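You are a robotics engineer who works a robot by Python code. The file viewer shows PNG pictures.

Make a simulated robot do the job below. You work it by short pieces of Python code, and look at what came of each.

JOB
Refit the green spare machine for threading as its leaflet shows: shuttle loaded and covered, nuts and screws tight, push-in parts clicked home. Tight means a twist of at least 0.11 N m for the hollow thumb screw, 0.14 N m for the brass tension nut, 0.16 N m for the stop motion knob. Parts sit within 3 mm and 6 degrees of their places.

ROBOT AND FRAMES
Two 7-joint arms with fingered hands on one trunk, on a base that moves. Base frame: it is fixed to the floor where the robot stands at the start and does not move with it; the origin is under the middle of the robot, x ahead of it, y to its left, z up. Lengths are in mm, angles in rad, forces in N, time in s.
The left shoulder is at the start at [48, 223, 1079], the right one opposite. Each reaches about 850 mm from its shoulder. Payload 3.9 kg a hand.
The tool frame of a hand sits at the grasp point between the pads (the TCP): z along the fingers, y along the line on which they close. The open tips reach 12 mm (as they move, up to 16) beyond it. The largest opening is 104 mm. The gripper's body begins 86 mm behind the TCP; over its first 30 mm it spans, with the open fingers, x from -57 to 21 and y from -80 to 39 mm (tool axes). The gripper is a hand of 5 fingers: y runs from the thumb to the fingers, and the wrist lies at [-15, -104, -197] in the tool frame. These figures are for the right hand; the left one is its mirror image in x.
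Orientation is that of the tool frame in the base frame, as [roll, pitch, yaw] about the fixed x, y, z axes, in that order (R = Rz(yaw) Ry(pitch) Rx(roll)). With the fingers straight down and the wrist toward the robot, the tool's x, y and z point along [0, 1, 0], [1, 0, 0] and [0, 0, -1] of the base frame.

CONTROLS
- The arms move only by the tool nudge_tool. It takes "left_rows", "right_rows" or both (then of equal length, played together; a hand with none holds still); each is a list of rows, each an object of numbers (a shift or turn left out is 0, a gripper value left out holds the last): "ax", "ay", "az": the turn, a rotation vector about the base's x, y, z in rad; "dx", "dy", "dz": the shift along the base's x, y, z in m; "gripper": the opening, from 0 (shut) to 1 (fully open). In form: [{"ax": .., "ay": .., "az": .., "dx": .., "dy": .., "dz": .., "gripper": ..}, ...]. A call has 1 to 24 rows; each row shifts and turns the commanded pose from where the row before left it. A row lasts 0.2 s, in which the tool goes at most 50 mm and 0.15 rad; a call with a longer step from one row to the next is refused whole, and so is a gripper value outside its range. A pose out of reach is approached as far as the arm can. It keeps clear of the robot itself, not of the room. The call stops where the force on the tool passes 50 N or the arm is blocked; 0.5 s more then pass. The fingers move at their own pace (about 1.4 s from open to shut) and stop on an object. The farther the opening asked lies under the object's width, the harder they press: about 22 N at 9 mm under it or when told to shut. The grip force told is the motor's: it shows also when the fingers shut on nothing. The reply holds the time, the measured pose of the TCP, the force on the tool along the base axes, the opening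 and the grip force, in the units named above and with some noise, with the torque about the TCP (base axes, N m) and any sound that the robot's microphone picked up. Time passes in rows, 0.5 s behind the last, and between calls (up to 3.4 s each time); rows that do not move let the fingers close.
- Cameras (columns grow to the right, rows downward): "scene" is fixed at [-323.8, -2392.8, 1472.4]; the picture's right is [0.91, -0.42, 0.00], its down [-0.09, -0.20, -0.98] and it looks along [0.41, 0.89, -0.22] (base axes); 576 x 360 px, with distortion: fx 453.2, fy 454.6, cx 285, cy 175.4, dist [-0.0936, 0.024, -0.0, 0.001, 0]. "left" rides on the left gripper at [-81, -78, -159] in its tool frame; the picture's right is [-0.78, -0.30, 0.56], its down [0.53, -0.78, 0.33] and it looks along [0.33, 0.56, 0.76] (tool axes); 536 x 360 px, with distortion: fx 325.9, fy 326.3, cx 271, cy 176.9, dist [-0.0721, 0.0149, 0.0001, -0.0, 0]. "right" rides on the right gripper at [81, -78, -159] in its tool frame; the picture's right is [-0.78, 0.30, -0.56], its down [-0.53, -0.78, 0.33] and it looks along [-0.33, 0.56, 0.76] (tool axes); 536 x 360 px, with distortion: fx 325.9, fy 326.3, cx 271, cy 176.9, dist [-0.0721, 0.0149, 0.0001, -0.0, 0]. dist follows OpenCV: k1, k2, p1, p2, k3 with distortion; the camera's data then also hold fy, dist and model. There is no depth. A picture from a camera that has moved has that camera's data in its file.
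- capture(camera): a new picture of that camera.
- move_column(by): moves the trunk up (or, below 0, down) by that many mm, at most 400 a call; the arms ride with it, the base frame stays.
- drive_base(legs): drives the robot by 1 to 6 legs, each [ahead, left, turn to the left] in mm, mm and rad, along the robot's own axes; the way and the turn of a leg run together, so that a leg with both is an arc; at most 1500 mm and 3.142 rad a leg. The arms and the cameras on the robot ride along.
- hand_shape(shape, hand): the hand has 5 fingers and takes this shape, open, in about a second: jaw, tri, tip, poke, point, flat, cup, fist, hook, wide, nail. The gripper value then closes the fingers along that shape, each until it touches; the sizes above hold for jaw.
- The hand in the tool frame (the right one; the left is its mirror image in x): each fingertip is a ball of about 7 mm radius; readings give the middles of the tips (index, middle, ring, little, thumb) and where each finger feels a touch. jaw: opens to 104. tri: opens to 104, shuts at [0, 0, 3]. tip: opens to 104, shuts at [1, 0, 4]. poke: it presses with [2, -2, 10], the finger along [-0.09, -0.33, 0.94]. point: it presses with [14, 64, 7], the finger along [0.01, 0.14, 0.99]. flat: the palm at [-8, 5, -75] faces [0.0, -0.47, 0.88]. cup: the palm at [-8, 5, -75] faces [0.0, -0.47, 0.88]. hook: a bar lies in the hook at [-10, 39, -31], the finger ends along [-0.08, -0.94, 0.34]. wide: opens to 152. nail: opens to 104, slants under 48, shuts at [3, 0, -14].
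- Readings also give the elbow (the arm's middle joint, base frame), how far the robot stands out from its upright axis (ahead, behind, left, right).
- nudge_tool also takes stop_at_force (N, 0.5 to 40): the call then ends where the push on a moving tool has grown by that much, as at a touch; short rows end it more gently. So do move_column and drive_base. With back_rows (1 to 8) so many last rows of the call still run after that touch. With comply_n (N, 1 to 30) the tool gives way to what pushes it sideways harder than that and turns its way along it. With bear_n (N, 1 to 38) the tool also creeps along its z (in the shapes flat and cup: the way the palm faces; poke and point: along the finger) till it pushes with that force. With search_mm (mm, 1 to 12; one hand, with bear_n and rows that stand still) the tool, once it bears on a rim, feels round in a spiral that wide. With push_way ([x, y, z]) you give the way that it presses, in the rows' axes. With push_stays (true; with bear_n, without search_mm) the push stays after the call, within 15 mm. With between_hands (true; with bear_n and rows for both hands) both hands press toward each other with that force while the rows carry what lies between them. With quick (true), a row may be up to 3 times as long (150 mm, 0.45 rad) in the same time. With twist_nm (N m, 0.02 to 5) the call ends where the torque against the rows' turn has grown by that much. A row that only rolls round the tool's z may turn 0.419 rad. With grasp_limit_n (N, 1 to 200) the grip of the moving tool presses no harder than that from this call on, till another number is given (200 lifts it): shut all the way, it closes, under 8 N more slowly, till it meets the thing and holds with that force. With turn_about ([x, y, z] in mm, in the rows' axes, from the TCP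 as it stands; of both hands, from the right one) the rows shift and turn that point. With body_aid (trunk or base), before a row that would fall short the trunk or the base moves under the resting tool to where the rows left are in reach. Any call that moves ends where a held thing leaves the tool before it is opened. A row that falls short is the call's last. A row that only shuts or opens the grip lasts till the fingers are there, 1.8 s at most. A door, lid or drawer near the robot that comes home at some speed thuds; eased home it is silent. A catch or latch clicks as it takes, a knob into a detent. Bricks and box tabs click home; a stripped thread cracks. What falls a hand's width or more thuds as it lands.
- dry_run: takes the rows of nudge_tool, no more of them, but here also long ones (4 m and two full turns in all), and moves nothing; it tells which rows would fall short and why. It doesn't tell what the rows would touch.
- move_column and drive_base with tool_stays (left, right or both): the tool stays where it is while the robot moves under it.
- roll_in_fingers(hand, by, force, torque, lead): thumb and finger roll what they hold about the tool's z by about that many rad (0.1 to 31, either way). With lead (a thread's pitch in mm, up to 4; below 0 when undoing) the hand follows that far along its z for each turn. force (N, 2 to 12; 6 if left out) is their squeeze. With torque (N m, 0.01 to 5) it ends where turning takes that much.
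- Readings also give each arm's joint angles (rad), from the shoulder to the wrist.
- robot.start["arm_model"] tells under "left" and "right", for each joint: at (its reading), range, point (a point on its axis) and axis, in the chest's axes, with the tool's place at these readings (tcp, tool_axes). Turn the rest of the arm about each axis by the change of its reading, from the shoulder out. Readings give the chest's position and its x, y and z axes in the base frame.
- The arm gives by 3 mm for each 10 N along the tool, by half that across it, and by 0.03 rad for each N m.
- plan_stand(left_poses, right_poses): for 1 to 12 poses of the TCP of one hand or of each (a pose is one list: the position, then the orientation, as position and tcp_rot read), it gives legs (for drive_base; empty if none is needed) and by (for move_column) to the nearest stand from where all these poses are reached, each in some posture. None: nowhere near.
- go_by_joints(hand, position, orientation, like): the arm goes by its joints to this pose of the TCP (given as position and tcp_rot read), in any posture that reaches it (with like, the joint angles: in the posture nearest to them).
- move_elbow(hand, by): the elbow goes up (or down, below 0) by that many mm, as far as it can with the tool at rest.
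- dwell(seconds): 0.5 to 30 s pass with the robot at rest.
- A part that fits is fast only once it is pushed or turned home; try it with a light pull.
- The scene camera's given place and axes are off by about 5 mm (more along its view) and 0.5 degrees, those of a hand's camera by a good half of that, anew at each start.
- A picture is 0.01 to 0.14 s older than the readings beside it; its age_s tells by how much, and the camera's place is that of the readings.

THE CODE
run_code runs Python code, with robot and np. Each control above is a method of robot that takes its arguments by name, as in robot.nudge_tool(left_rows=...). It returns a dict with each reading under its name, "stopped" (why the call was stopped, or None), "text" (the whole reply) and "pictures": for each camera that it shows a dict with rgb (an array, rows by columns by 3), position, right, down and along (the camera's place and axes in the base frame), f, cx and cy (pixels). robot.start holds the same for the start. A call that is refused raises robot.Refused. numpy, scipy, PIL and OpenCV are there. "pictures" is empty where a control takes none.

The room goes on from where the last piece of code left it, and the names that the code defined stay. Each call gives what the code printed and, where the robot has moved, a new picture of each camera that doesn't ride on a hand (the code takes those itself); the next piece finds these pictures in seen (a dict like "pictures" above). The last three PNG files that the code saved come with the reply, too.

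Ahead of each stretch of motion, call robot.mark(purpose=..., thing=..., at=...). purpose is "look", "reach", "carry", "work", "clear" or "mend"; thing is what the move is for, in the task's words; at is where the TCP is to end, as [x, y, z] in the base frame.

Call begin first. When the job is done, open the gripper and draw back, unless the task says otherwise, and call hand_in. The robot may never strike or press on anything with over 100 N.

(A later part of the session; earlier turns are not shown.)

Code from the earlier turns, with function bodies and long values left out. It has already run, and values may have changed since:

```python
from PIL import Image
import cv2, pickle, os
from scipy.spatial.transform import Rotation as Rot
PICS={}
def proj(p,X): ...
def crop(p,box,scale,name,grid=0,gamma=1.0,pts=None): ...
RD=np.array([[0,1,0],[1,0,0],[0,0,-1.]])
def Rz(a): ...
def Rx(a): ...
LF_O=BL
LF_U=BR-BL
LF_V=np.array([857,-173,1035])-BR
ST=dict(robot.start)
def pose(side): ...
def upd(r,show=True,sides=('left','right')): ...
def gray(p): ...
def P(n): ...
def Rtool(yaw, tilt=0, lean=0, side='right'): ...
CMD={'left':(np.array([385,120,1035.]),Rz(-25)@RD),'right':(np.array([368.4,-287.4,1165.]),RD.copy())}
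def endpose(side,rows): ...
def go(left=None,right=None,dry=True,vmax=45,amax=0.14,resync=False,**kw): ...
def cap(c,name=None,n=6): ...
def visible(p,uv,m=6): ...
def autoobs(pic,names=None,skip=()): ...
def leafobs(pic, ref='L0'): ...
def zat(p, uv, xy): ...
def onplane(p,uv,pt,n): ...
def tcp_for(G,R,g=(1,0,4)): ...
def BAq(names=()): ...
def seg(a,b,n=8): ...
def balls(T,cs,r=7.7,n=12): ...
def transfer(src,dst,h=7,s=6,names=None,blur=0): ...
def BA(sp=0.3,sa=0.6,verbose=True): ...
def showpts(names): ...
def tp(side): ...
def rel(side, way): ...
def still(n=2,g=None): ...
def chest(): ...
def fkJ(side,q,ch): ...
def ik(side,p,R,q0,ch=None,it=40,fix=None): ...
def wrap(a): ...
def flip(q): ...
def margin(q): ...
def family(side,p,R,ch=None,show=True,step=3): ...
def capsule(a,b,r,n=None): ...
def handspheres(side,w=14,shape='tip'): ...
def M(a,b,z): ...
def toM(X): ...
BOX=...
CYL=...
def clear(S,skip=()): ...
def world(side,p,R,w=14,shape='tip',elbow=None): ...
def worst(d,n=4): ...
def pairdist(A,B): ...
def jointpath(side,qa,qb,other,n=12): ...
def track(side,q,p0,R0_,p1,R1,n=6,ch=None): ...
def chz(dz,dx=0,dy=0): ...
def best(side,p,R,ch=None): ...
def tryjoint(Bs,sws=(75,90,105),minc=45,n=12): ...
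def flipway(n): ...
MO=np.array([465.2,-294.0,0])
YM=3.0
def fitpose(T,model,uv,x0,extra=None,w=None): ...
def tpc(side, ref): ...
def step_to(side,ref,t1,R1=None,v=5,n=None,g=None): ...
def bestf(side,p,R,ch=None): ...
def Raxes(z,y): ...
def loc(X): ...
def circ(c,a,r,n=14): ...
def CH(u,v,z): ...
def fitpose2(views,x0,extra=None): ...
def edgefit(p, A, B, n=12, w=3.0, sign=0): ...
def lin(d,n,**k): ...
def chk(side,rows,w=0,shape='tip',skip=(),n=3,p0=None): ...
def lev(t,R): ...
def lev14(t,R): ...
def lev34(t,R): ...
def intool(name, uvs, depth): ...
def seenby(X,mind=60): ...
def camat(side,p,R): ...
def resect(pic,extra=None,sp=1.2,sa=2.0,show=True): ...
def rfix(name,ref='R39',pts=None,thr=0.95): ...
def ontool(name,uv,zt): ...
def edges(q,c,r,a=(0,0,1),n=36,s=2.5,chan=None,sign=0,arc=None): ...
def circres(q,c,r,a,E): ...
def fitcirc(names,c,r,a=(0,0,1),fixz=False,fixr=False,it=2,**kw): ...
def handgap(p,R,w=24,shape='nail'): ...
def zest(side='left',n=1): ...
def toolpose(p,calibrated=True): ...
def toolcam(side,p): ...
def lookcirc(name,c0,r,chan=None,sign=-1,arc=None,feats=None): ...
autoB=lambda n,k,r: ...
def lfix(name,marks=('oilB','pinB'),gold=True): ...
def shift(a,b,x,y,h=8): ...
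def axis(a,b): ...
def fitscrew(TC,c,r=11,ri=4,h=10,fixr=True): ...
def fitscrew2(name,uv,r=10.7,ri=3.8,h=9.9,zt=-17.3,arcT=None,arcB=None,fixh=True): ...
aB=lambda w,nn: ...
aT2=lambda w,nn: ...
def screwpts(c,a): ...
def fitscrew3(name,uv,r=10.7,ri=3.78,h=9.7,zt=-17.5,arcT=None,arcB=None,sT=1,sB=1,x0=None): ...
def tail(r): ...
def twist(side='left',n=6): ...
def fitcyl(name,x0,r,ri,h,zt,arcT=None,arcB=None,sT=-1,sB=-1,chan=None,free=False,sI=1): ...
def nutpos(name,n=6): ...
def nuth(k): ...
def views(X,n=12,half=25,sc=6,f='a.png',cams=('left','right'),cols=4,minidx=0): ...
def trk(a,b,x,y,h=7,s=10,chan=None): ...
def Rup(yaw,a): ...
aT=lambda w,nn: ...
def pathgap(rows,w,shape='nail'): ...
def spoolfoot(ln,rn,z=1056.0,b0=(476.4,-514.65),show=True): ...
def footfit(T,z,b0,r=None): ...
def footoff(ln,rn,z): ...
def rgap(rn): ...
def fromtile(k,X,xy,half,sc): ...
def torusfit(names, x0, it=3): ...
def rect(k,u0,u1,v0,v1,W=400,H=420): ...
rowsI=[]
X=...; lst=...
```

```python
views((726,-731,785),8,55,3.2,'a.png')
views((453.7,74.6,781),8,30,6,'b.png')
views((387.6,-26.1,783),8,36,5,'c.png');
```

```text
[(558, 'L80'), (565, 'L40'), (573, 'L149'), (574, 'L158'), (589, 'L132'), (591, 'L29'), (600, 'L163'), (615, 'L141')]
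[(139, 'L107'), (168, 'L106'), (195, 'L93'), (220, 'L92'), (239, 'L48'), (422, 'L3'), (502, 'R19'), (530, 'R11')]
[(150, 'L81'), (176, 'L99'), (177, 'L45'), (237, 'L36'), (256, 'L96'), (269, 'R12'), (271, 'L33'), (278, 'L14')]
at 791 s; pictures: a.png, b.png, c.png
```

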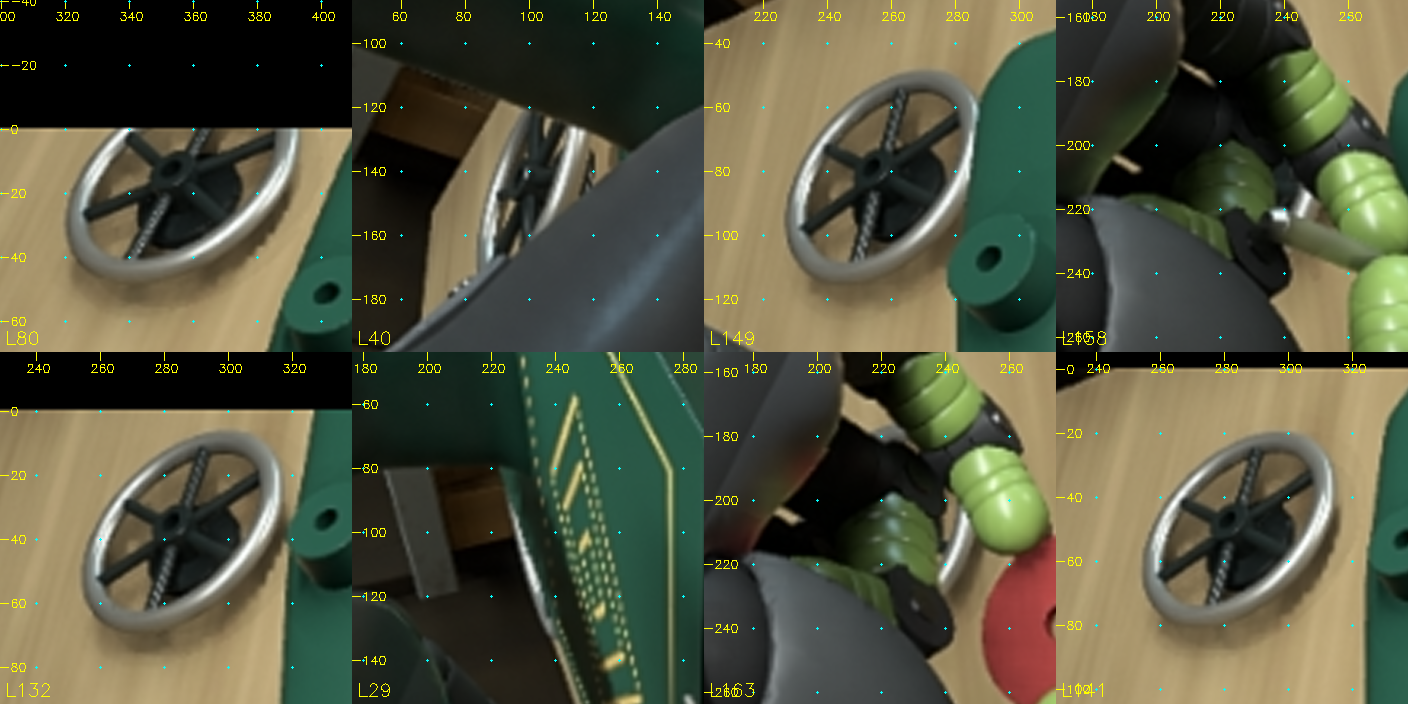

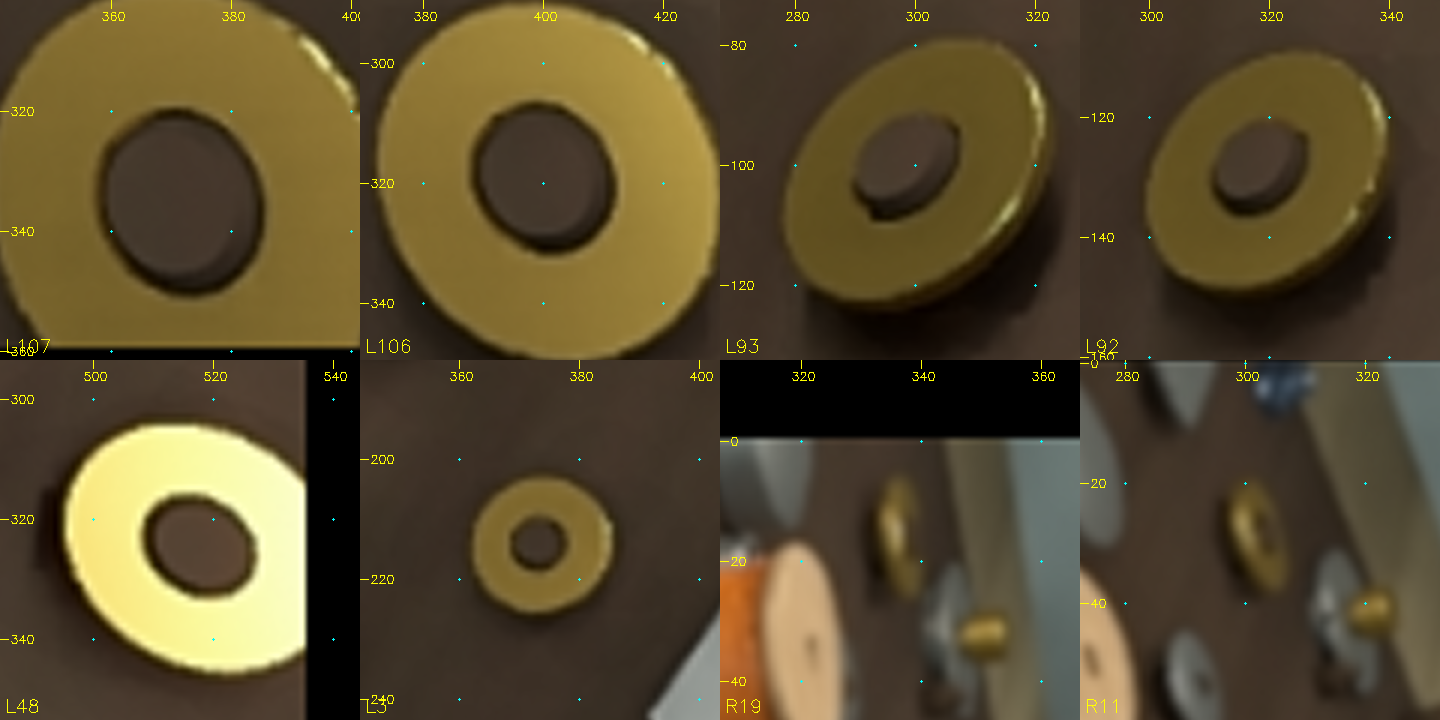

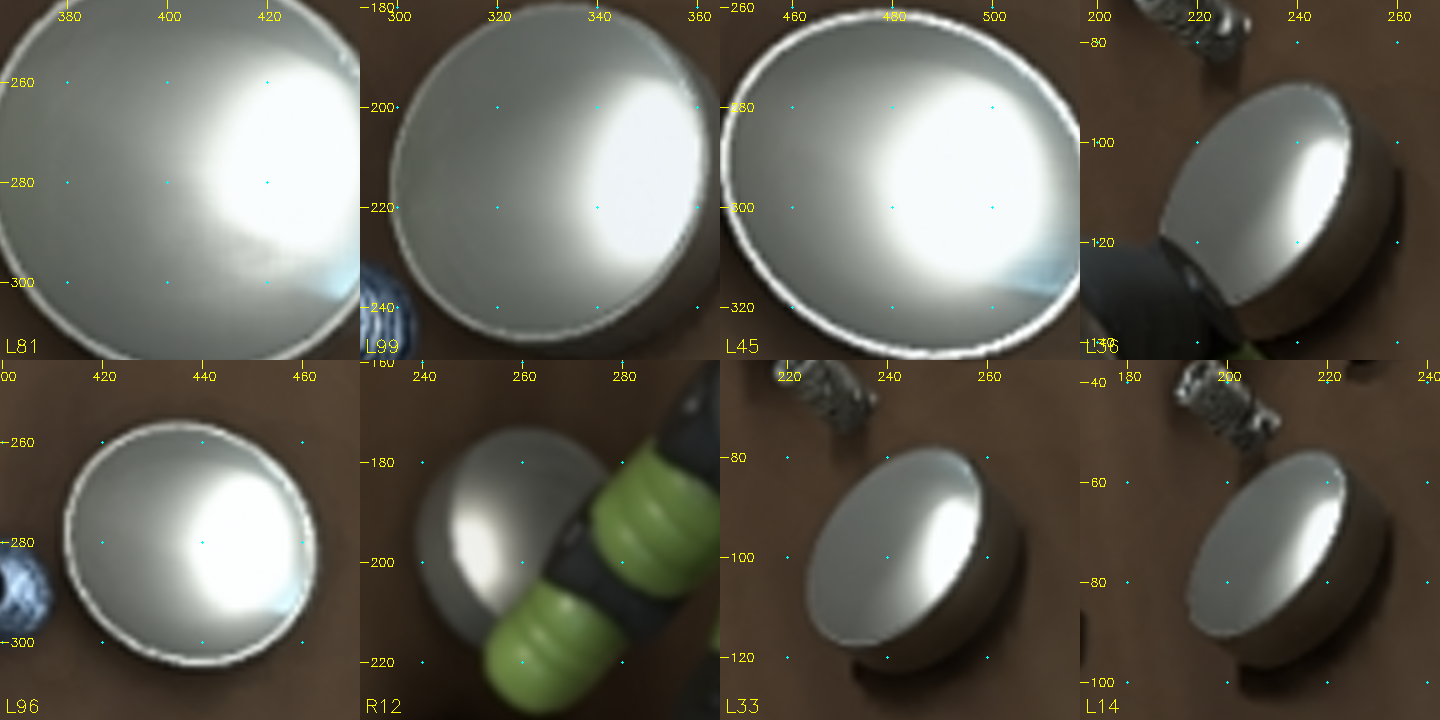

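```python
WH=np.array([726,-731,786.])
def topview(k,c,z,half=80,sc=3.0):
    n=int(2*half*sc); a=(np.arange(n)+0.5)/sc-half
    xx=c[0]-a[:,None]*np.ones((1,n)); yy=c[1]-a[None,:]*np.ones((n,1))
    uv=proj(P(k),np.c_[xx.ravel(),yy.ravel(),np.full(n*n,z)]).astype(np.float32)
    im=cv2.remap(PICS[k]['rgb'].astype(np.float32),uv[:,0].reshape(n,n),uv[:,1].reshape(n,n),cv2.INTER_CUBIC).clip(0,255)
    im=(255*(im/255)**0.7).astype(np.uint8).copy(); cv2.drawMarker(im,(n//2,n//2),(255,0,255),cv2.MARKER_CROSS,15,1); cv2.putText(im,k,(5,n-8),0,0.6,(255,255,0),1); return im
Image.fromarray(np.hstack([topview(k,WH,786) for k in('L149','L132','L141')])).save('a.png')
RSH=Rz(3)@Rx(90)@RD
print(RSH.round(2))
rpy=lambda R: Rot.from_matrix(R).as_euler('xyz').round(4).tolist()
print(robot.plan_stand(right_poses=[[726,-731,785]+rpy(RD),[726,-731,900]+rpy(RD),[484,-700,961.6]+rpy(RSH),[480,-610,961.6]+rpy(RSH)])['text'])
print(sorted(set((tuple(np.round(np.array(p['ST']['chest position'])-[p['ST']['robot x, y, heading'][0],p['ST']['robot x, y, heading'][1],0],-1)),round(p['ST']['chest axes'][0][2],2)) for p in PICS.values() if 'ST' in p)))
```

```text
[[-0.    1.   -0.05]
 [ 0.    0.05  1.  ]
 [ 1.    0.   -0.  ]]
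solution.py:74: UserWarning: Gimbal lock detected. Setting third angle to zero since it is not possible to uniquely determine all angles.
legs: [[150.0, -75.0, 0.0]]
by: -100.0
[((np.float64(-30.0), np.float64(-10.0), np.float64(1250.0)), -0.0), ((np.float64(-30.0), np.float64(-10.0), np.float64(1260.0)), -0.0), ((np.float64(-30.0), np.float64(-0.0), np.float64(1250.0)), -0.0), ((np.float64(-30.0), np.float64(-0.0), np.float64(1260.0)), -0.0), ((np.float64(10.0), np.float64(-10.0), np.float64(1080.0)), -0.13), ((np.float64(10.0), np.float64(0.0), np.float64(1080.0)), -0.14), ((np.float64(10.0), np.float64(0.0), np.float64(1080.0)), -0.13)]
at 791 s; pictures: scene, a.png
```

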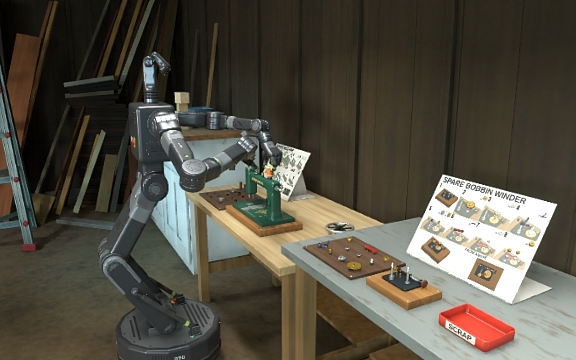

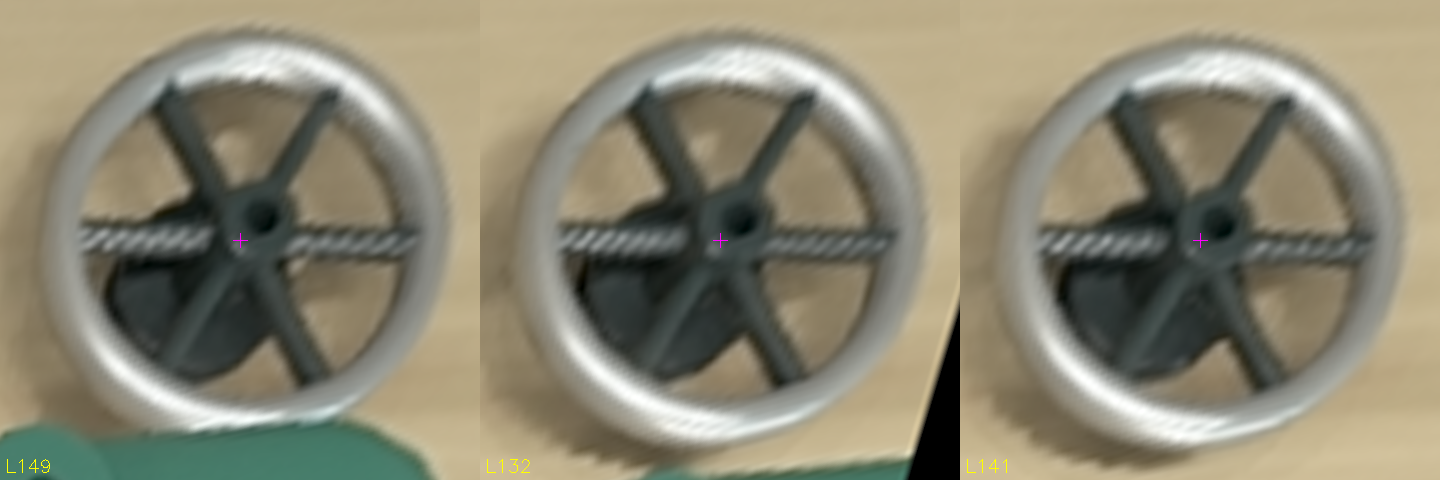

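```python
def chs(bx,by,z=1080,h=0):
    t=np.clip((1255-z)/175,0,1.5); x=-30+40*t; pit=0.135*t
    R=Rz(h)@Rot.from_rotvec([0,pit,0]).as_matrix()
    return (np.array([bx,by,0])+Rz(h)@np.array([x,0,0])+[0,0,z],R.T)
print(chs(0,0)[1].round(2), PICS['L2']['ST']['chest axes'])
for bx,by,z in[(60,-560,1080),(100,-560,1080),(100,-480,1080),(120,-420,1080),(100,-480,1160),(130,-480,1160),(100,-600,1160)]:
    c=chs(bx,by,z); print(bx,by,z)
    print('   pick',best('right',[726,-731,785],RD,c))
    print('   pre ',best('right',[485,-700,962],RSH,c))
    print('   on  ',best('right',[480,-610,962],RSH,c))
    print('   Lobs',best('left',[478,-513,1080],Rtool(-80,0,0,'left'),c))
```

```text
Traceback (most recent call last):
  File "code318", line 5, in <module>
    print(chs(0,0)[1].round(2), PICS['L2']['ST']['chest axes'])
                                ~~~~~~~~~~^^^^^^
KeyError: 'ST'
at 791 s; pictures: none, as the robot has not moved
```

```python
print(chs(0,0)[1].round(2), robot.start['chest axes'])
for bx,by,z in[(60,-560,1080),(100,-560,1080),(100,-480,1080),(120,-420,1080),(100,-480,1160),(130,-480,1160),(100,-600,1160)]:
    c=chs(bx,by,z); print(bx,by,z)
    print('   pick',best('right',[726,-731,785],RD,c))
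    print('   pre ',best('right',[485,-700,962],RSH,c))
    print('   on  ',best('right',[480,-610,962],RSH,c))
    print('   Lobs',best('left',[478,-513,1080],Rtool(-80,0,0,'left'),c))
```

```text
[[ 0.99  0.   -0.13]
 [ 0.    1.    0.  ]
 [ 0.13  0.    0.99]] [[0.9911, 0.0002, -0.1329], [0.0, 1.0, 0.0017], [0.1329, -0.0017, 0.9911]]
60 -560 1080
   pick (90, 0.96, [1.53, 0.56, -1.58, 1.31, 0.94, -1.0, 0.95])
   pre  (60, 0.36, [0.15, 0.92, -0.12, 2.16, 2.02, -0.5, 0.58])
   on   (60, 0.26, [0.42, 0.88, -0.54, 2.25, 1.3, -0.3, 1.24])
   Lobs (90, 0.72, [2.12, 0.67, -1.45, 1.79, 2.11, -1.22, -0.2])
100 -560 1080
   pick (90, 0.94, [1.52, 0.65, -1.58, 1.52, 0.87, -1.06, 1.06])
   pre  (60, 0.24, [-0.05, 0.9, 0.04, 2.28, 1.98, -0.52, 0.6])
   on   (60, 0.13, [0.26, 0.9, -0.44, 2.38, 1.16, -0.31, 1.34])
   Lobs (75, 0.58, [1.88, 0.65, -1.09, 1.93, 1.94, -1.41, 0.01])
100 -480 1080
   pick (90, 1.0, [1.49, 0.81, -1.54, 1.52, 0.94, -0.98, 0.89])
   pre  (60, 0.38, [-0.19, 0.89, 0.33, 2.13, 2.26, -0.76, 0.39])
   on   (60, 0.21, [-0.05, 0.9, 0.01, 2.31, 1.93, -0.49, 0.64])
   Lobs (90, 0.67, [2.06, 0.47, -1.33, 1.84, 1.96, -1.21, 0.07])
120 -420 1080
   pick (75, 0.92, [1.15, 0.91, -1.05, 1.57, 0.88, -1.09, 0.64])
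   pre  (60, 0.48, [-0.31, 0.86, 0.54, 2.03, 2.38, -0.96, 0.3])
   on   (60, 0.25, [-0.27, 0.85, 0.34, 2.26, 2.17, -0.7, 0.44])
   Lobs (90, 0.69, [2.04, 0.29, -1.28, 1.8, 1.85, -1.22, 0.22])
100 -480 1160
   pick (75, 1.06, [1.08, 0.68, -1.19, 1.31, 0.74, -0.94, 0.72])
   pre  (60, 0.55, [-0.19, 0.81, 0.13, 1.93, 2.31, -0.81, 0.11])
   on   (60, 0.42, [-0.1, 0.82, -0.15, 2.09, 2.16, -0.51, 0.2])
   Lobs (75, 0.6, [1.63, 0.45, -1.17, 1.92, 1.64, -1.31, 0.09])
130 -480 1160
   pick (75, 1.02, [1.02, 0.75, -1.16, 1.46, 0.69, -0.99, 0.79])
   pre  (60, 0.5, [-0.32, 0.76, 0.23, 2.01, 2.29, -0.84, 0.11])
   on   (60, 0.34, [-0.24, 0.79, -0.06, 2.17, 2.13, -0.53, 0.19])
   Lobs (75, 0.49, [1.63, 0.45, -1.15, 2.02, 1.63, -1.32, 0.19])
100 -600 1160
   pick (75, 0.86, [1.16, 0.46, -1.33, 1.29, 0.63, -1.05, 0.97])
   pre  (60, 0.4, [-0.0, 0.83, -0.3, 2.11, 2.09, -0.4, 0.25])
   on   (60, 0.35, [0.3, 0.81, -0.78, 2.16, 1.07, -0.1, 1.23])
   Lobs (60, 0.47, [1.38, 0.69, -0.82, 2.03, 1.71, -1.54, -0.09])
at 791 s; pictures: none, as the robot has not moved
```

```python
RCV=Rz(3)@np.array([[0,0,1],[0,-1,0],[1,0,0]],float)  # z->+x, y_t->-y
print(np.linalg.det(RCV))
for bx,by,z,h in[(100,-200,1160,0),(100,-250,1160,0),(60,-200,1160,0),(60,-250,1120,0),(100,-350,1160,20),(100,-450,1160,35),(140,-470,1160,30),(140,-400,1160,20)]:
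    c=chs(bx,by,z,h); print(bx,by,z,h)
    for y in(60,85):
        print('   washer',y,best('right',[453.7,74.6,772],Rtool(y),c))
    print('   knob',best('right',[387.6,-26,772],Rtool(70),c))
    print('   pre ',best('right',[483,-665,962],RSH,c))
    print('   wheel',best('right',[726,-731,785],RD,c),best('right',[726,-731,785],Rtool(-60),c))
crop(PICS['S6'],(150,180,400,360),5,'a.png',gamma=0.6);
```

```text
0.9999999999999998
100 -200 1160 0
   washer 60 (60, 0.16, [1.02, -0.24, -1.53, 1.31, 0.61, -1.02, 0.57])
   washer 85 (60, 0.17, [1.05, -0.24, -1.47, 1.19, 1.01, -0.92, -0.11])
   knob (60, 0.49, [0.96, 0.09, -1.56, 1.81, 0.59, -1.1, 0.52])
   pre  (60, 0.36, [0.03, 0.97, 0.31, 1.1, 2.51, -1.53, -0.07])
   wheel (60, 0.55, [1.05, 0.75, -0.7, 0.58, 1.25, -0.84, -0.44]) (60, 0.69, [1.06, 0.65, -0.79, 0.72, 0.4, -1.14, 1.12])
100 -250 1160 0
   washer 60 (60, -0.01, [1.04, -0.41, -1.54, 1.06, 0.64, -0.96, 0.54])
   washer 85 (60, -0.02, [1.07, -0.42, -1.49, 0.92, 1.07, -0.87, -0.19])
   knob (60, 0.34, [0.98, -0.06, -1.58, 1.65, 0.6, -1.08, 0.53])
   pre  (45, 0.51, [0.01, 0.77, 0.5, 1.34, 2.27, -1.49, 0.11])
   wheel (60, 0.82, [0.94, 0.77, -0.66, 0.85, 1.07, -0.87, -0.17]) (90, 0.85, [1.27, 0.73, -1.44, 0.88, 0.76, -1.14, 1.44])
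60 -200 1160 0
   washer 60 (60, 0.14, [1.05, -0.26, -1.48, 1.17, 0.69, -0.96, 0.44])
   washer 85 (60, 0.13, [1.08, -0.28, -1.43, 1.02, 1.12, -0.9, -0.28])
   knob (60, 0.49, [0.97, 0.09, -1.49, 1.71, 0.67, -1.05, 0.39])
   pre  (45, 0.4, [0.29, 0.88, 0.29, 0.96, 2.29, -1.61, -0.0])
   wheel no reach no reach
60 -250 1120 0
   washer 60 (60, -0.02, [1.15, -0.42, -1.45, 1.03, 0.73, -1.0, 0.44])
   washer 85 (60, -0.04, [1.18, -0.44, -1.4, 0.87, 1.15, -0.93, -0.26])
   knob (60, 0.34, [1.08, -0.07, -1.48, 1.64, 0.71, -1.13, 0.45])
   pre  (45, 0.57, [0.15, 0.85, 0.42, 1.33, 2.29, -1.44, 0.18])
   wheel (60, 0.66, [1.15, 0.72, -0.77, 0.7, 1.13, -0.9, -0.22]) (60, 0.68, [1.21, 0.57, -0.88, 0.71, 0.42, -1.25, 1.17])
100 -350 1160 20
   washer 60 (60, -0.0, [1.1, -0.41, -1.43, 0.8, 0.6, -0.92, 0.64])
   washer 85 (60, 0.01, [1.14, -0.4, -1.38, 0.68, 1.03, -0.8, -0.09])
   knob (60, 0.35, [1.0, -0.05, -1.49, 1.51, 0.51, -1.12, 0.73])
   pre  (45, 0.6, [-0.46, 0.41, 1.03, 1.79, 2.21, -1.4, 0.21])
   wheel (75, 1.05, [0.11, 1.13, -0.09, 1.47, 0.9, -0.87, 0.39]) (105, 0.73, [1.27, 1.21, -1.63, 1.44, 0.81, -1.28, 1.89])
100 -450 1160 35
   washer 60 no reach
   washer 85 no reach
   knob (60, 0.32, [1.05, -0.08, -1.4, 1.26, 0.51, -1.09, 0.78])
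   pre  (45, 0.44, [-0.56, 0.04, 1.23, 2.07, 2.14, -1.35, 0.24])
   wheel (60, 0.74, [-0.33, 0.84, 0.52, 1.77, 0.64, -1.11, 0.48]) (105, 0.58, [0.84, 1.43, -1.24, 1.7, 0.8, -1.43, 2.13])
140 -470 1160 30
   washer 60 no reach
   washer 85 no reach
   knob (60, 0.12, [1.06, -0.29, -1.47, 1.1, 0.51, -1.05, 0.79])
   pre  (60, 0.33, [-0.77, 0.08, 1.0, 2.19, 2.25, -1.15, 0.1])
   wheel (60, 0.61, [-0.26, 0.85, 0.35, 1.9, 0.56, -1.16, 0.6]) (105, 0.51, [1.22, 1.33, -1.65, 1.8, 0.8, -1.5, 2.25])
140 -400 1160 20
   washer 60 (60, -0.32, [1.13, -0.72, -1.44, 0.32, 0.67, -0.77, 0.55])
   washer 85 no reach
   knob (60, 0.16, [1.02, -0.24, -1.54, 1.34, 0.5, -1.1, 0.78])
   pre  (45, 0.5, [-0.52, 0.24, 1.03, 2.01, 2.16, -1.37, 0.24])
   wheel (60, 0.8, [-0.02, 0.91, 0.14, 1.72, 0.67, -1.09, 0.43]) (105, 0.61, [1.34, 1.21, -1.74, 1.66, 0.79, -1.39, 2.08])
at 791 s; pictures: a.png
```

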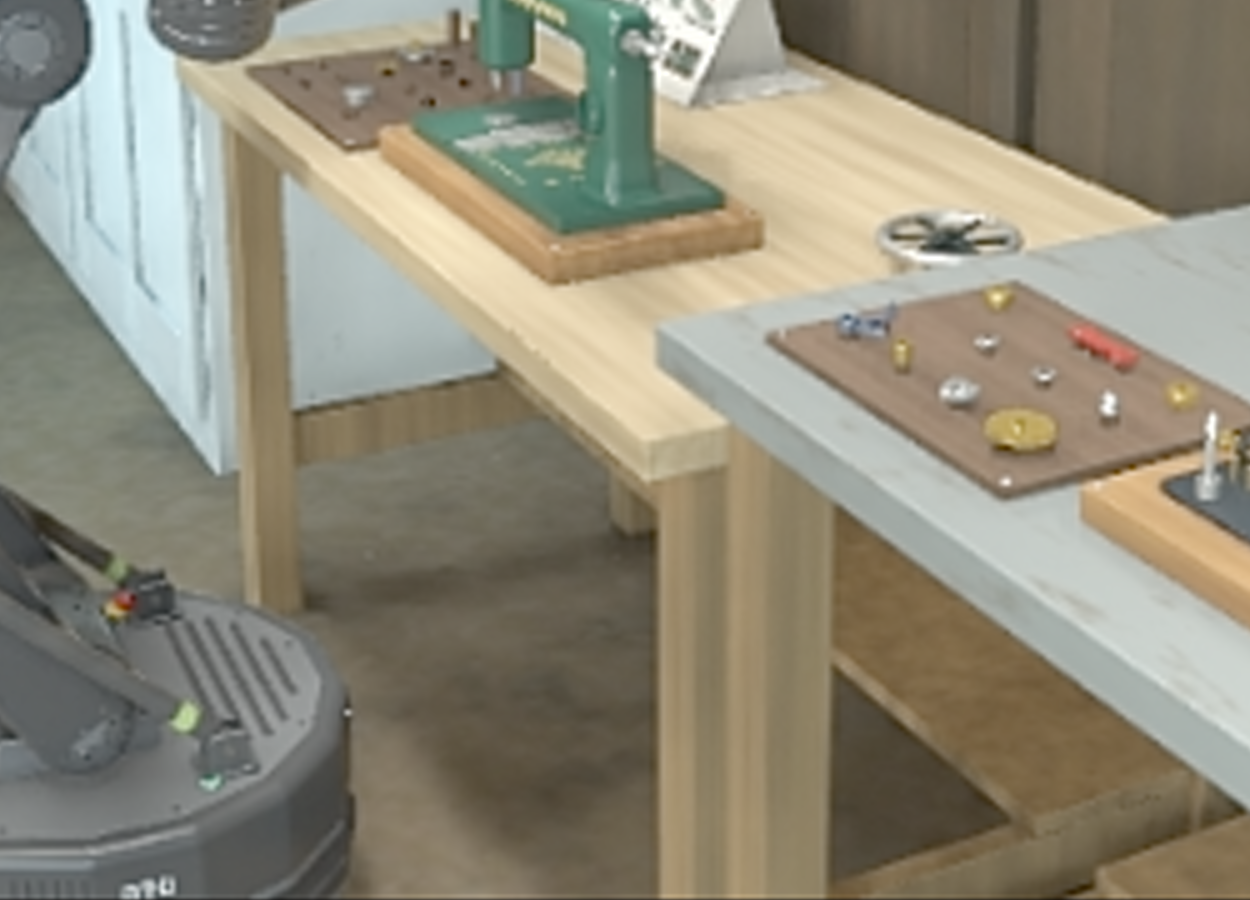

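```python
import warnings; warnings.filterwarnings('ignore')
RS_=Rz(3)@Rx(90)@RD@Rz(2)
allp=[[726,-731,785]+rpy(RD),[726,-731,900]+rpy(RD),[486,-720,961.6]+rpy(RS_),[480,-610,961.6]+rpy(RS_),[453.7,74.6,772]+rpy(Rtool(65)),[453.7,74.6,850]+rpy(Rtool(65)),[387.6,-26,772]+rpy(Rtool(65))]
print(robot.plan_stand(right_poses=allp)['text'])
print(robot.plan_stand(right_poses=allp[2:])['text'])
for roll in(0,-30,-60,-90):
    R=Rot.from_rotvec(np.radians(-roll)*np.array([1,0.05,0])/1.001).as_matrix()@RCV
    print(roll,R[:,1].round(2),robot.plan_stand(left_poses=[[430,-557,889]+rpy(R@Rz(1)),[380,-559,889]+rpy(R@Rz(1))])['text'].replace('\n',' '))
for bx,by,z in[(126,-211,1160),(140,-200,1160),(126,-211,1120),(110,-200,1120),(110,-190,1080)]:
    c=chs(bx,by,z); print(bx,by,z)
    print('   washer',best('right',[453.7,74.6,772],Rtool(65),c))
    print('   pre ',best('right',[486,-720,962],RSH,c))
    print('   on  ',best('right',[481,-640,962],RSH,c))
    print('   wheel',best('right',[726,-731,785],RD,c))
    print('   Lobs',best('left',[478,-513,1080],Rtool(-80,0,0,'left'),c))
```

```text
legs: [[225.0, 75.0, 0.0], [0.0, 0.0, 0.262]]
by: -100.0
legs: [[225.0, 75.0, 0.0], [0.0, 0.0, 0.262]]
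by: -100.0
0 [ 0.05 -1.    0.  ] legs: [[75.0, -75.0, 0.0]] by: 0.0
-30 [ 0.05 -0.86 -0.5 ] legs: [[0.0, -75.0, 0.0]] by: 0.0
-60 [ 0.03 -0.5  -0.87] legs: [[0.0, -75.0, 0.0]] by: -100.0
-90 [ 0.  0. -1.] legs: [[0.0, -150.0, 0.0]] by: 0.0
126 -211 1160
   washer (60, 0.14, [1.02, -0.26, -1.55, 1.33, 0.63, -1.01, 0.52])
   pre  (60, 0.32, [0.08, 1.02, 0.31, 0.91, 2.5, -1.69, -0.11])
   on   (45, 0.45, [-0.07, 0.76, 0.59, 1.35, 2.27, -1.55, 0.11])
   wheel (60, 0.83, [0.87, 0.84, -0.57, 0.87, 1.13, -0.88, -0.27])
   Lobs (75, 0.03, [1.69, -0.37, -1.21, 1.21, 1.38, -1.27, 0.17])
140 -200 1160
   washer (60, 0.18, [1.0, -0.22, -1.57, 1.41, 0.6, -1.05, 0.57])
   pre  (60, 0.27, [0.06, 1.02, 0.35, 0.88, 2.5, -1.74, -0.12])
   on   (60, 0.38, [-0.22, 0.89, 0.52, 1.34, 2.48, -1.48, -0.02])
   wheel (60, 0.87, [0.81, 0.87, -0.52, 0.91, 1.14, -0.89, -0.28])
   Lobs (75, -0.0, [1.69, -0.4, -1.21, 1.2, 1.36, -1.27, 0.2])
126 -211 1120
   washer (60, 0.14, [1.09, -0.26, -1.51, 1.42, 0.66, -1.12, 0.56])
   pre  (60, 0.32, [-0.01, 1.05, 0.45, 1.04, 2.54, -1.65, -0.01])
   on   (45, 0.48, [-0.08, 0.79, 0.67, 1.46, 2.31, -1.53, 0.21])
   wheel (60, 0.98, [0.88, 0.91, -0.53, 1.01, 1.11, -0.98, -0.18])
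   Lobs (75, 0.01, [1.8, -0.39, -1.15, 1.17, 1.42, -1.33, 0.17])
110 -200 1120
   washer (60, 0.17, [1.1, -0.23, -1.49, 1.43, 0.68, -1.11, 0.52])
   pre  (60, 0.32, [0.14, 1.08, 0.31, 0.92, 2.54, -1.69, -0.04])
   on   (45, 0.47, [-0.01, 0.83, 0.61, 1.37, 2.31, -1.54, 0.19])
   wheel (60, 0.83, [0.99, 0.87, -0.61, 0.86, 1.16, -0.95, -0.27])
   Lobs (75, -0.03, [1.82, -0.43, -1.14, 1.05, 1.44, -1.31, 0.1])
110 -190 1080
   washer (60, 0.2, [1.18, -0.21, -1.44, 1.54, 0.71, -1.21, 0.55])
   pre  (60, 0.28, [0.12, 1.14, 0.4, 0.96, 2.58, -1.69, 0.04])
   on   (45, 0.46, [-0.01, 0.88, 0.68, 1.41, 2.35, -1.54, 0.28])
   wheel (60, 0.91, [1.05, 0.93, -0.6, 0.94, 1.17, -1.03, -0.24])
   Lobs (75, -0.09, [1.94, -0.5, -1.07, 0.93, 1.47, -1.36, 0.07])
at 791 s; pictures: scene
```

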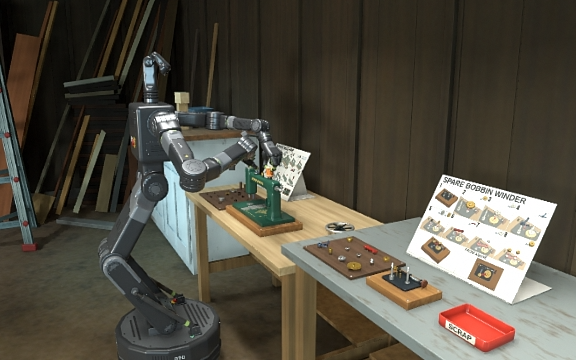

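```python
BOX['shaft']=((-9,-345,952),(9,-295,970)); print(toM([480.7,-634.6,961.6]),MO,YM)
CYL['spool']=(476.4,-514.6,17,1043); 
c=chs(100,-400,1160)
for nm,p,R in[('pick',[726,-731,785],RD),('pre',[486,-720,962],RSH),('on',[480,-610,962],RSH)]:
    print(nm); family('right',p,R,c)
print('Lobs',best('left',[478,-513,1080],Rtool(-80,0,0,'left'),c),best('left',[478,-513,1080],Rtool(-80,0,0,'left'),chs(100,-400,1255)))
c1=chs(100,-400,1255); pr=CMD['right'][0]+[-25,-70,45]; Rr=CMD['right'][1]
q0,e,_=ik('right',pr+[100,-114,0],Rr,ST['right_joint angles'],c1); print(q0.round(2),e)
b=best('right',[715,-735,1000],RD,c1); print(b); q1=np.array(b[2])
for t in np.linspace(0,1,11):
    q=q0+(q1-q0)*t; p,R,_,Pp=fkJ('right',q,c1); S_=world('right',p,R,20,'tip',Pp[3]); d=clear(S_); k=min(d,key=d.get)
    SL=world('left',[478,-513,1080],CMD['left'][1],44,'nail'); g=(np.linalg.norm(S_[:,None,:3]-SL[None,:,:3],axis=2)-S_[:,None,3]-SL[None,:,3]).min()
    print(round(t,1),p.round(),R[:,2].round(2),k,round(d[k]),'gapL',round(g))
```

```text
[[  -2.35 -340.94  961.6 ]] [ 465.2 -294.     0. ] 3.0
pick
 sw 0 q [ 0.7   0.15  0.2   1.24  0.16 -1.26 -0.25] elbow [ 337. -674.  909.] m 0.55 fl -0.12
 sw 15 q [ 0.69  0.29 -0.01  1.24  0.31 -1.22 -0.09] elbow [ 328. -716.  914.] m 0.69 fl -0.05
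 sw 30 q [ 0.71  0.44 -0.24  1.23  0.46 -1.16  0.07] elbow [ 323. -756.  930.] m 0.84 fl -0.07
 sw 45 q [ 0.77  0.57 -0.48  1.23  0.61 -1.08  0.22] elbow [ 323. -791.  954.] m 0.93 fl 0.08
 sw 60 q [ 0.87  0.69 -0.76  1.23  0.74 -0.98  0.36] elbow [ 328. -819.  987.] m 1.03 fl 0.22
 sw 75 q [ 1.03  0.78 -1.08  1.23  0.87 -0.87  0.5 ] elbow [ 336. -839. 1024.] m 1.14 fl 0.36
 sw 90 q [ 1.23  0.82 -1.45  1.23  0.99 -0.74  0.63] elbow [ 348. -848. 1065.] m 1.12 fl 0.49
 sw 105 q [ 1.44  0.81 -1.82  1.23  1.1  -0.6   0.75] elbow [ 363. -846. 1106.] m 0.74 fl 0.62
 sw 120 q [ 1.63  0.75 -2.17  1.23  1.2  -0.46  0.88] elbow [ 380. -833. 1144.] m 0.39 fl 0.39
 sw 135 q [ 1.77  0.65 -2.48  1.23  1.29 -0.31  1.01] elbow [ 398. -810. 1176.] m 0.08 fl 0.08
pre
 sw 0 q [ 0.26  0.21  0.83  1.67  1.67 -1.81  0.4 ] elbow [ 204. -706.  850.] m 0.19 fl 0.19
 sw 15 q [ 0.13  0.35  0.69  1.67  1.83 -1.61  0.37] elbow [ 163. -746.  856.] m 0.39 fl 0.23
 sw 30 q [ 0.01  0.5   0.55  1.67  2.01 -1.43  0.3 ] elbow [ 130. -789.  876.] m 0.58 fl 0.16
 sw 45 q [-0.09  0.67  0.43  1.67  2.2  -1.25  0.19] elbow [ 106. -831.  907.] m 0.66 fl 0.06
 sw 60 q [-0.19  0.84  0.31  1.67  2.42 -1.1   0.05] elbow [  94. -870.  947.] m 0.44 fl -0.09
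 sw 75 q [-0.26  1.02  0.19  1.67  2.69 -0.99 -0.15] elbow [  93. -903.  994.] m 0.18 fl 0.01
 sw 90 q [-0.31  1.21  0.05  1.67  2.99 -0.93 -0.38] elbow [ 105. -928. 1044.] m -0.13 fl 0.24
 sw 105 q [-0.27  1.39 -0.17  1.67 -2.99 -0.93 -0.62] elbow [ 127. -943. 1093.] m -0.13 fl 0.48
 sw 120 q [ 1.33  1.52 -1.95  1.67 -2.68 -0.99 -0.86] elbow [ 160. -948. 1141.] m 0.18 fl 0.61
 sw 135 q [-0.92  1.78  0.12  1.68 -2.42 -1.1  -1.05] elbow [ 200. -941. 1180.] m 0.23 fl 0.23
on
 sw 0 q [ 0.12  0.03  0.64  1.97  1.59 -1.61  0.45] elbow [ 161. -645.  832.] m 0.39 fl 0.32
 sw 15 q [ 0.01  0.21  0.5   1.97  1.73 -1.39  0.43] elbow [ 126. -699.  839.] m 0.55 fl 0.30
 sw 30 q [-0.09  0.4   0.37  1.97  1.88 -1.17  0.38] elbow [ 101. -756.  860.] m 0.55 fl 0.24
 sw 45 q [-0.16  0.6   0.24  1.97  2.06 -0.96  0.28] elbow [  88. -811.  893.] m 0.55 fl 0.14
 sw 60 q [-0.21  0.8   0.12  1.97  2.3  -0.78  0.12] elbow [  87. -859.  936.] m 0.55 fl -0.02
 sw 75 q [-0.22  1.   -0.02  1.97  2.62 -0.64 -0.14] elbow [  98. -898.  984.] m 0.24 fl -0.00
 sw 90 q [-0.16  1.22 -0.24  1.97  3.09 -0.57 -0.54] elbow [ 122. -928. 1041.] m -0.23 fl 0.40
 sw 105 q [ 0.24  1.41 -0.79  1.97 -2.73 -0.61 -0.93] elbow [ 155. -942. 1094.] m 0.13 fl 0.55
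 sw 120 q [ 1.67  1.4  -2.36  1.97 -2.35 -0.75 -1.24] elbow [ 198. -942. 1146.] m 0.20 fl 0.20
 sw 135 q [-1.07  1.92  0.24  1.97 -2.1  -0.92 -1.42] elbow [ 244. -927. 1189.] m 0.08 fl 0.08
Lobs (90, 0.66, [1.84, 0.26, -1.41, 1.76, 1.7, -1.1, 0.16]) (75, 0.64, [1.41, 0.24, -1.32, 1.75, 1.4, -1.17, 0.09])
[-0.26  1.22  0.38  2.07 -0.98  1.04  1.31] 0.12971810435520678
(90, 1.05, [1.42, 0.88, -1.51, 1.32, 1.16, -0.92, 0.57])
0.0 [ 474. -685. 1094.] [ 0.66  0.32 -0.68] shaft 120 gapL 72
0.1 [ 516. -668. 1130.] [ 0.73  0.43 -0.54] spool 147 gapL 60
0.2 [ 562. -667. 1160.] [ 0.79  0.46 -0.42] shaft 182 gapL 96
0.3 [ 610. -677. 1174.] [ 0.83  0.43 -0.36] shaft 168 gapL 129
0.4 [ 658. -690. 1171.] [ 0.85  0.36 -0.38] shaft 157 gapL 113
0.5 [ 701. -701. 1149.] [ 0.83  0.3  -0.47] shaft 156 gapL 92
0.6 [ 733. -707. 1115.] [ 0.76  0.24 -0.6 ] shaft 161 gapL 84
0.7 [ 751. -710. 1076.] [ 0.64  0.18 -0.75] pillar 164 gapL 90
0.8 [ 754. -713. 1040.] [ 0.46  0.13 -0.88] pillar 173 gapL 100
0.9 [ 741. -722. 1013.] [ 0.24  0.06 -0.97] spool 185 gapL 107
1.0 [ 716. -736. 1002.] [ 0. -0. -1.] spool 201 gapL 119
at 791 s; pictures: none, as the robot has not moved
```

```python
robot.mark(purpose='clear',thing='spool',at=[478,-513,1082])
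lr=still(2,0.41)+lin([0,0,16],2)+lin([0,0,43],2)
rr=lin([-25,-85,40],6,gripper=0.44)
r=go(left=lr,right=rr,grasp_limit_n=200)
l=cap('left','L178'); r_=cap('right','R125')
crop(l,(0,0,536,360),2,'a.png'); crop(r_,(0,0,536,360),2,'b.png');
```

```text
t 793.4 stopped: None
  left [476.8, -513.2, 1081.8] [3.141, -0.001, 0.174] F [0.4, 0.2, -1.2] T [0.0, 0.0, 0.01] w 43.6 gf 0.0
  right [375.6, -588.0, 1090.8] [2.876, 0.785, -3.058] F [-0.3, -1.1, 0.6] T [0.05, 0.04, 0.04] w 45.8 gf 0.1
   tips [-1.1, 29.2, -15.1] [-0.7, -28.5, -15.5] elbow [332.0, -138.3, 1261.8] q [1.56, -0.152, -1.478, 0.998, 1.684, -1.016, -0.29] err [-1.8 -0.1 -0.3]
   tips [-0.1, 29.8, 3.5] [0.2, -30.1, 3.1] elbow [2.2, -817.1, 1135.1] q [-0.208, 1.155, 0.37, 2.053, -1.033, 1.112, 1.318] err [ 1.7 -1.6  1.6]
at 793 s; pictures: scene, a.png, b.png
```

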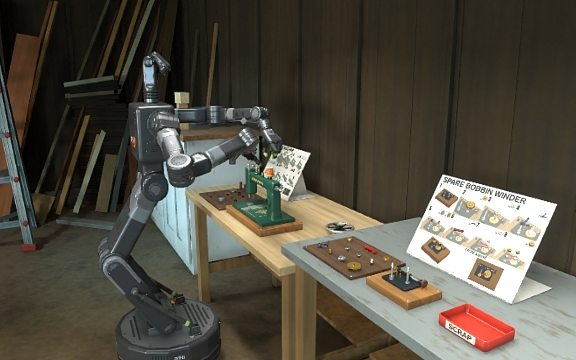

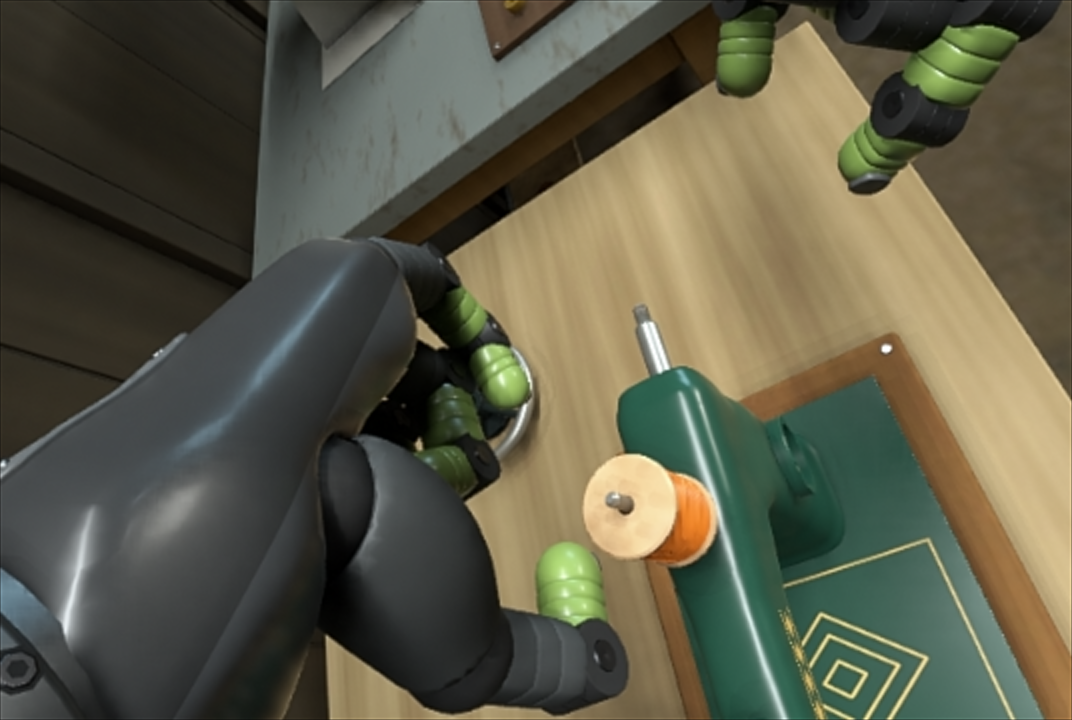

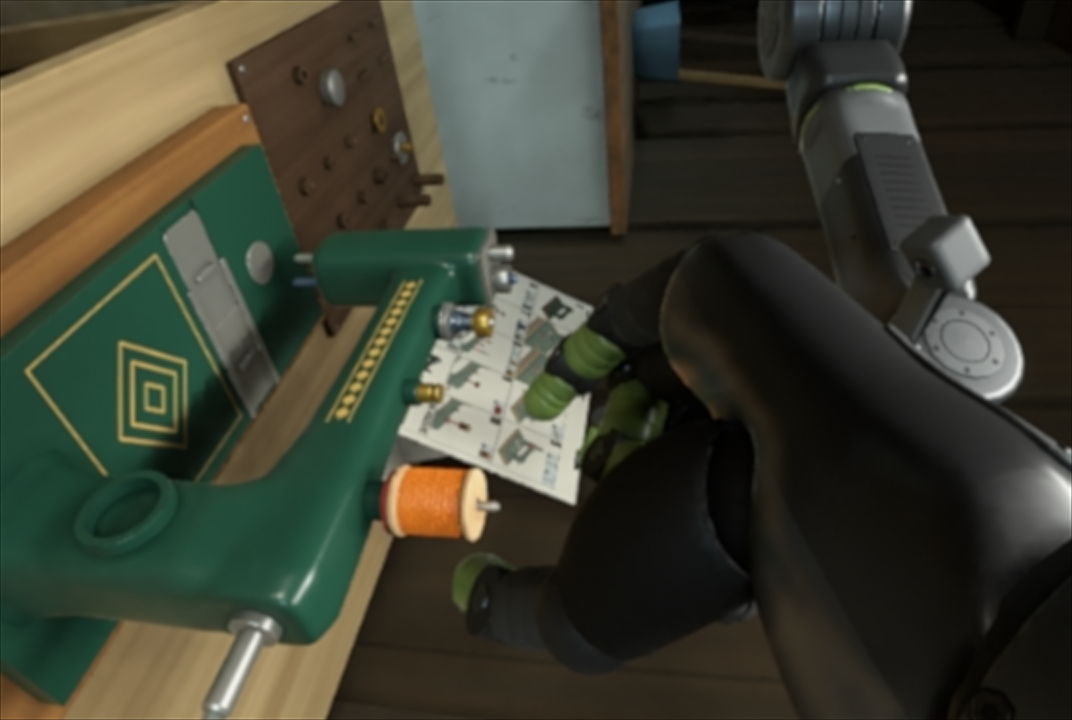

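```python
robot.mark(purpose='reach',thing='handwheel',at=[715,-735,900])
r=robot.drive_base(legs=[[100,-114,0.007]],tool_stays='left'); upd(r); tail(r)
print(r['robot x, y, heading'],r['chest position'],r['right_joint angles'],r['left_joint angles'])
for s in('left','right'): CMD[s]=pose(s)
l=cap('left','L179'); r_=cap('right','R126')
crop(l,(0,0,536,360),2,'a.png'); crop(r_,(0,0,536,360),2,'b.png');
```

```text
t 797.2 stopped: None
  left [477.9, -512.6, 1081.5] [3.139, -0.001, 0.176] F [0.7, 0.6, 0.0] T [0.01, -0.02, 0.0] w 43.6 gf 0.0
  right [479.0, -696.4, 1089.9] [2.877, 0.789, -3.046] F [-0.6, -0.5, -0.3] T [0.0, -0.01, 0.0] w 45.8 gf 0.0

[101.7, -401.6, 0.007] [72.0, -405.3, 1260.7] [-0.211, 1.152, 0.374, 2.053, -1.033, 1.112, 1.316] [1.609, 0.29, -1.559, 1.782, 1.539, -0.939, 0.115]
at 797 s; pictures: scene, a.png, b.png
```

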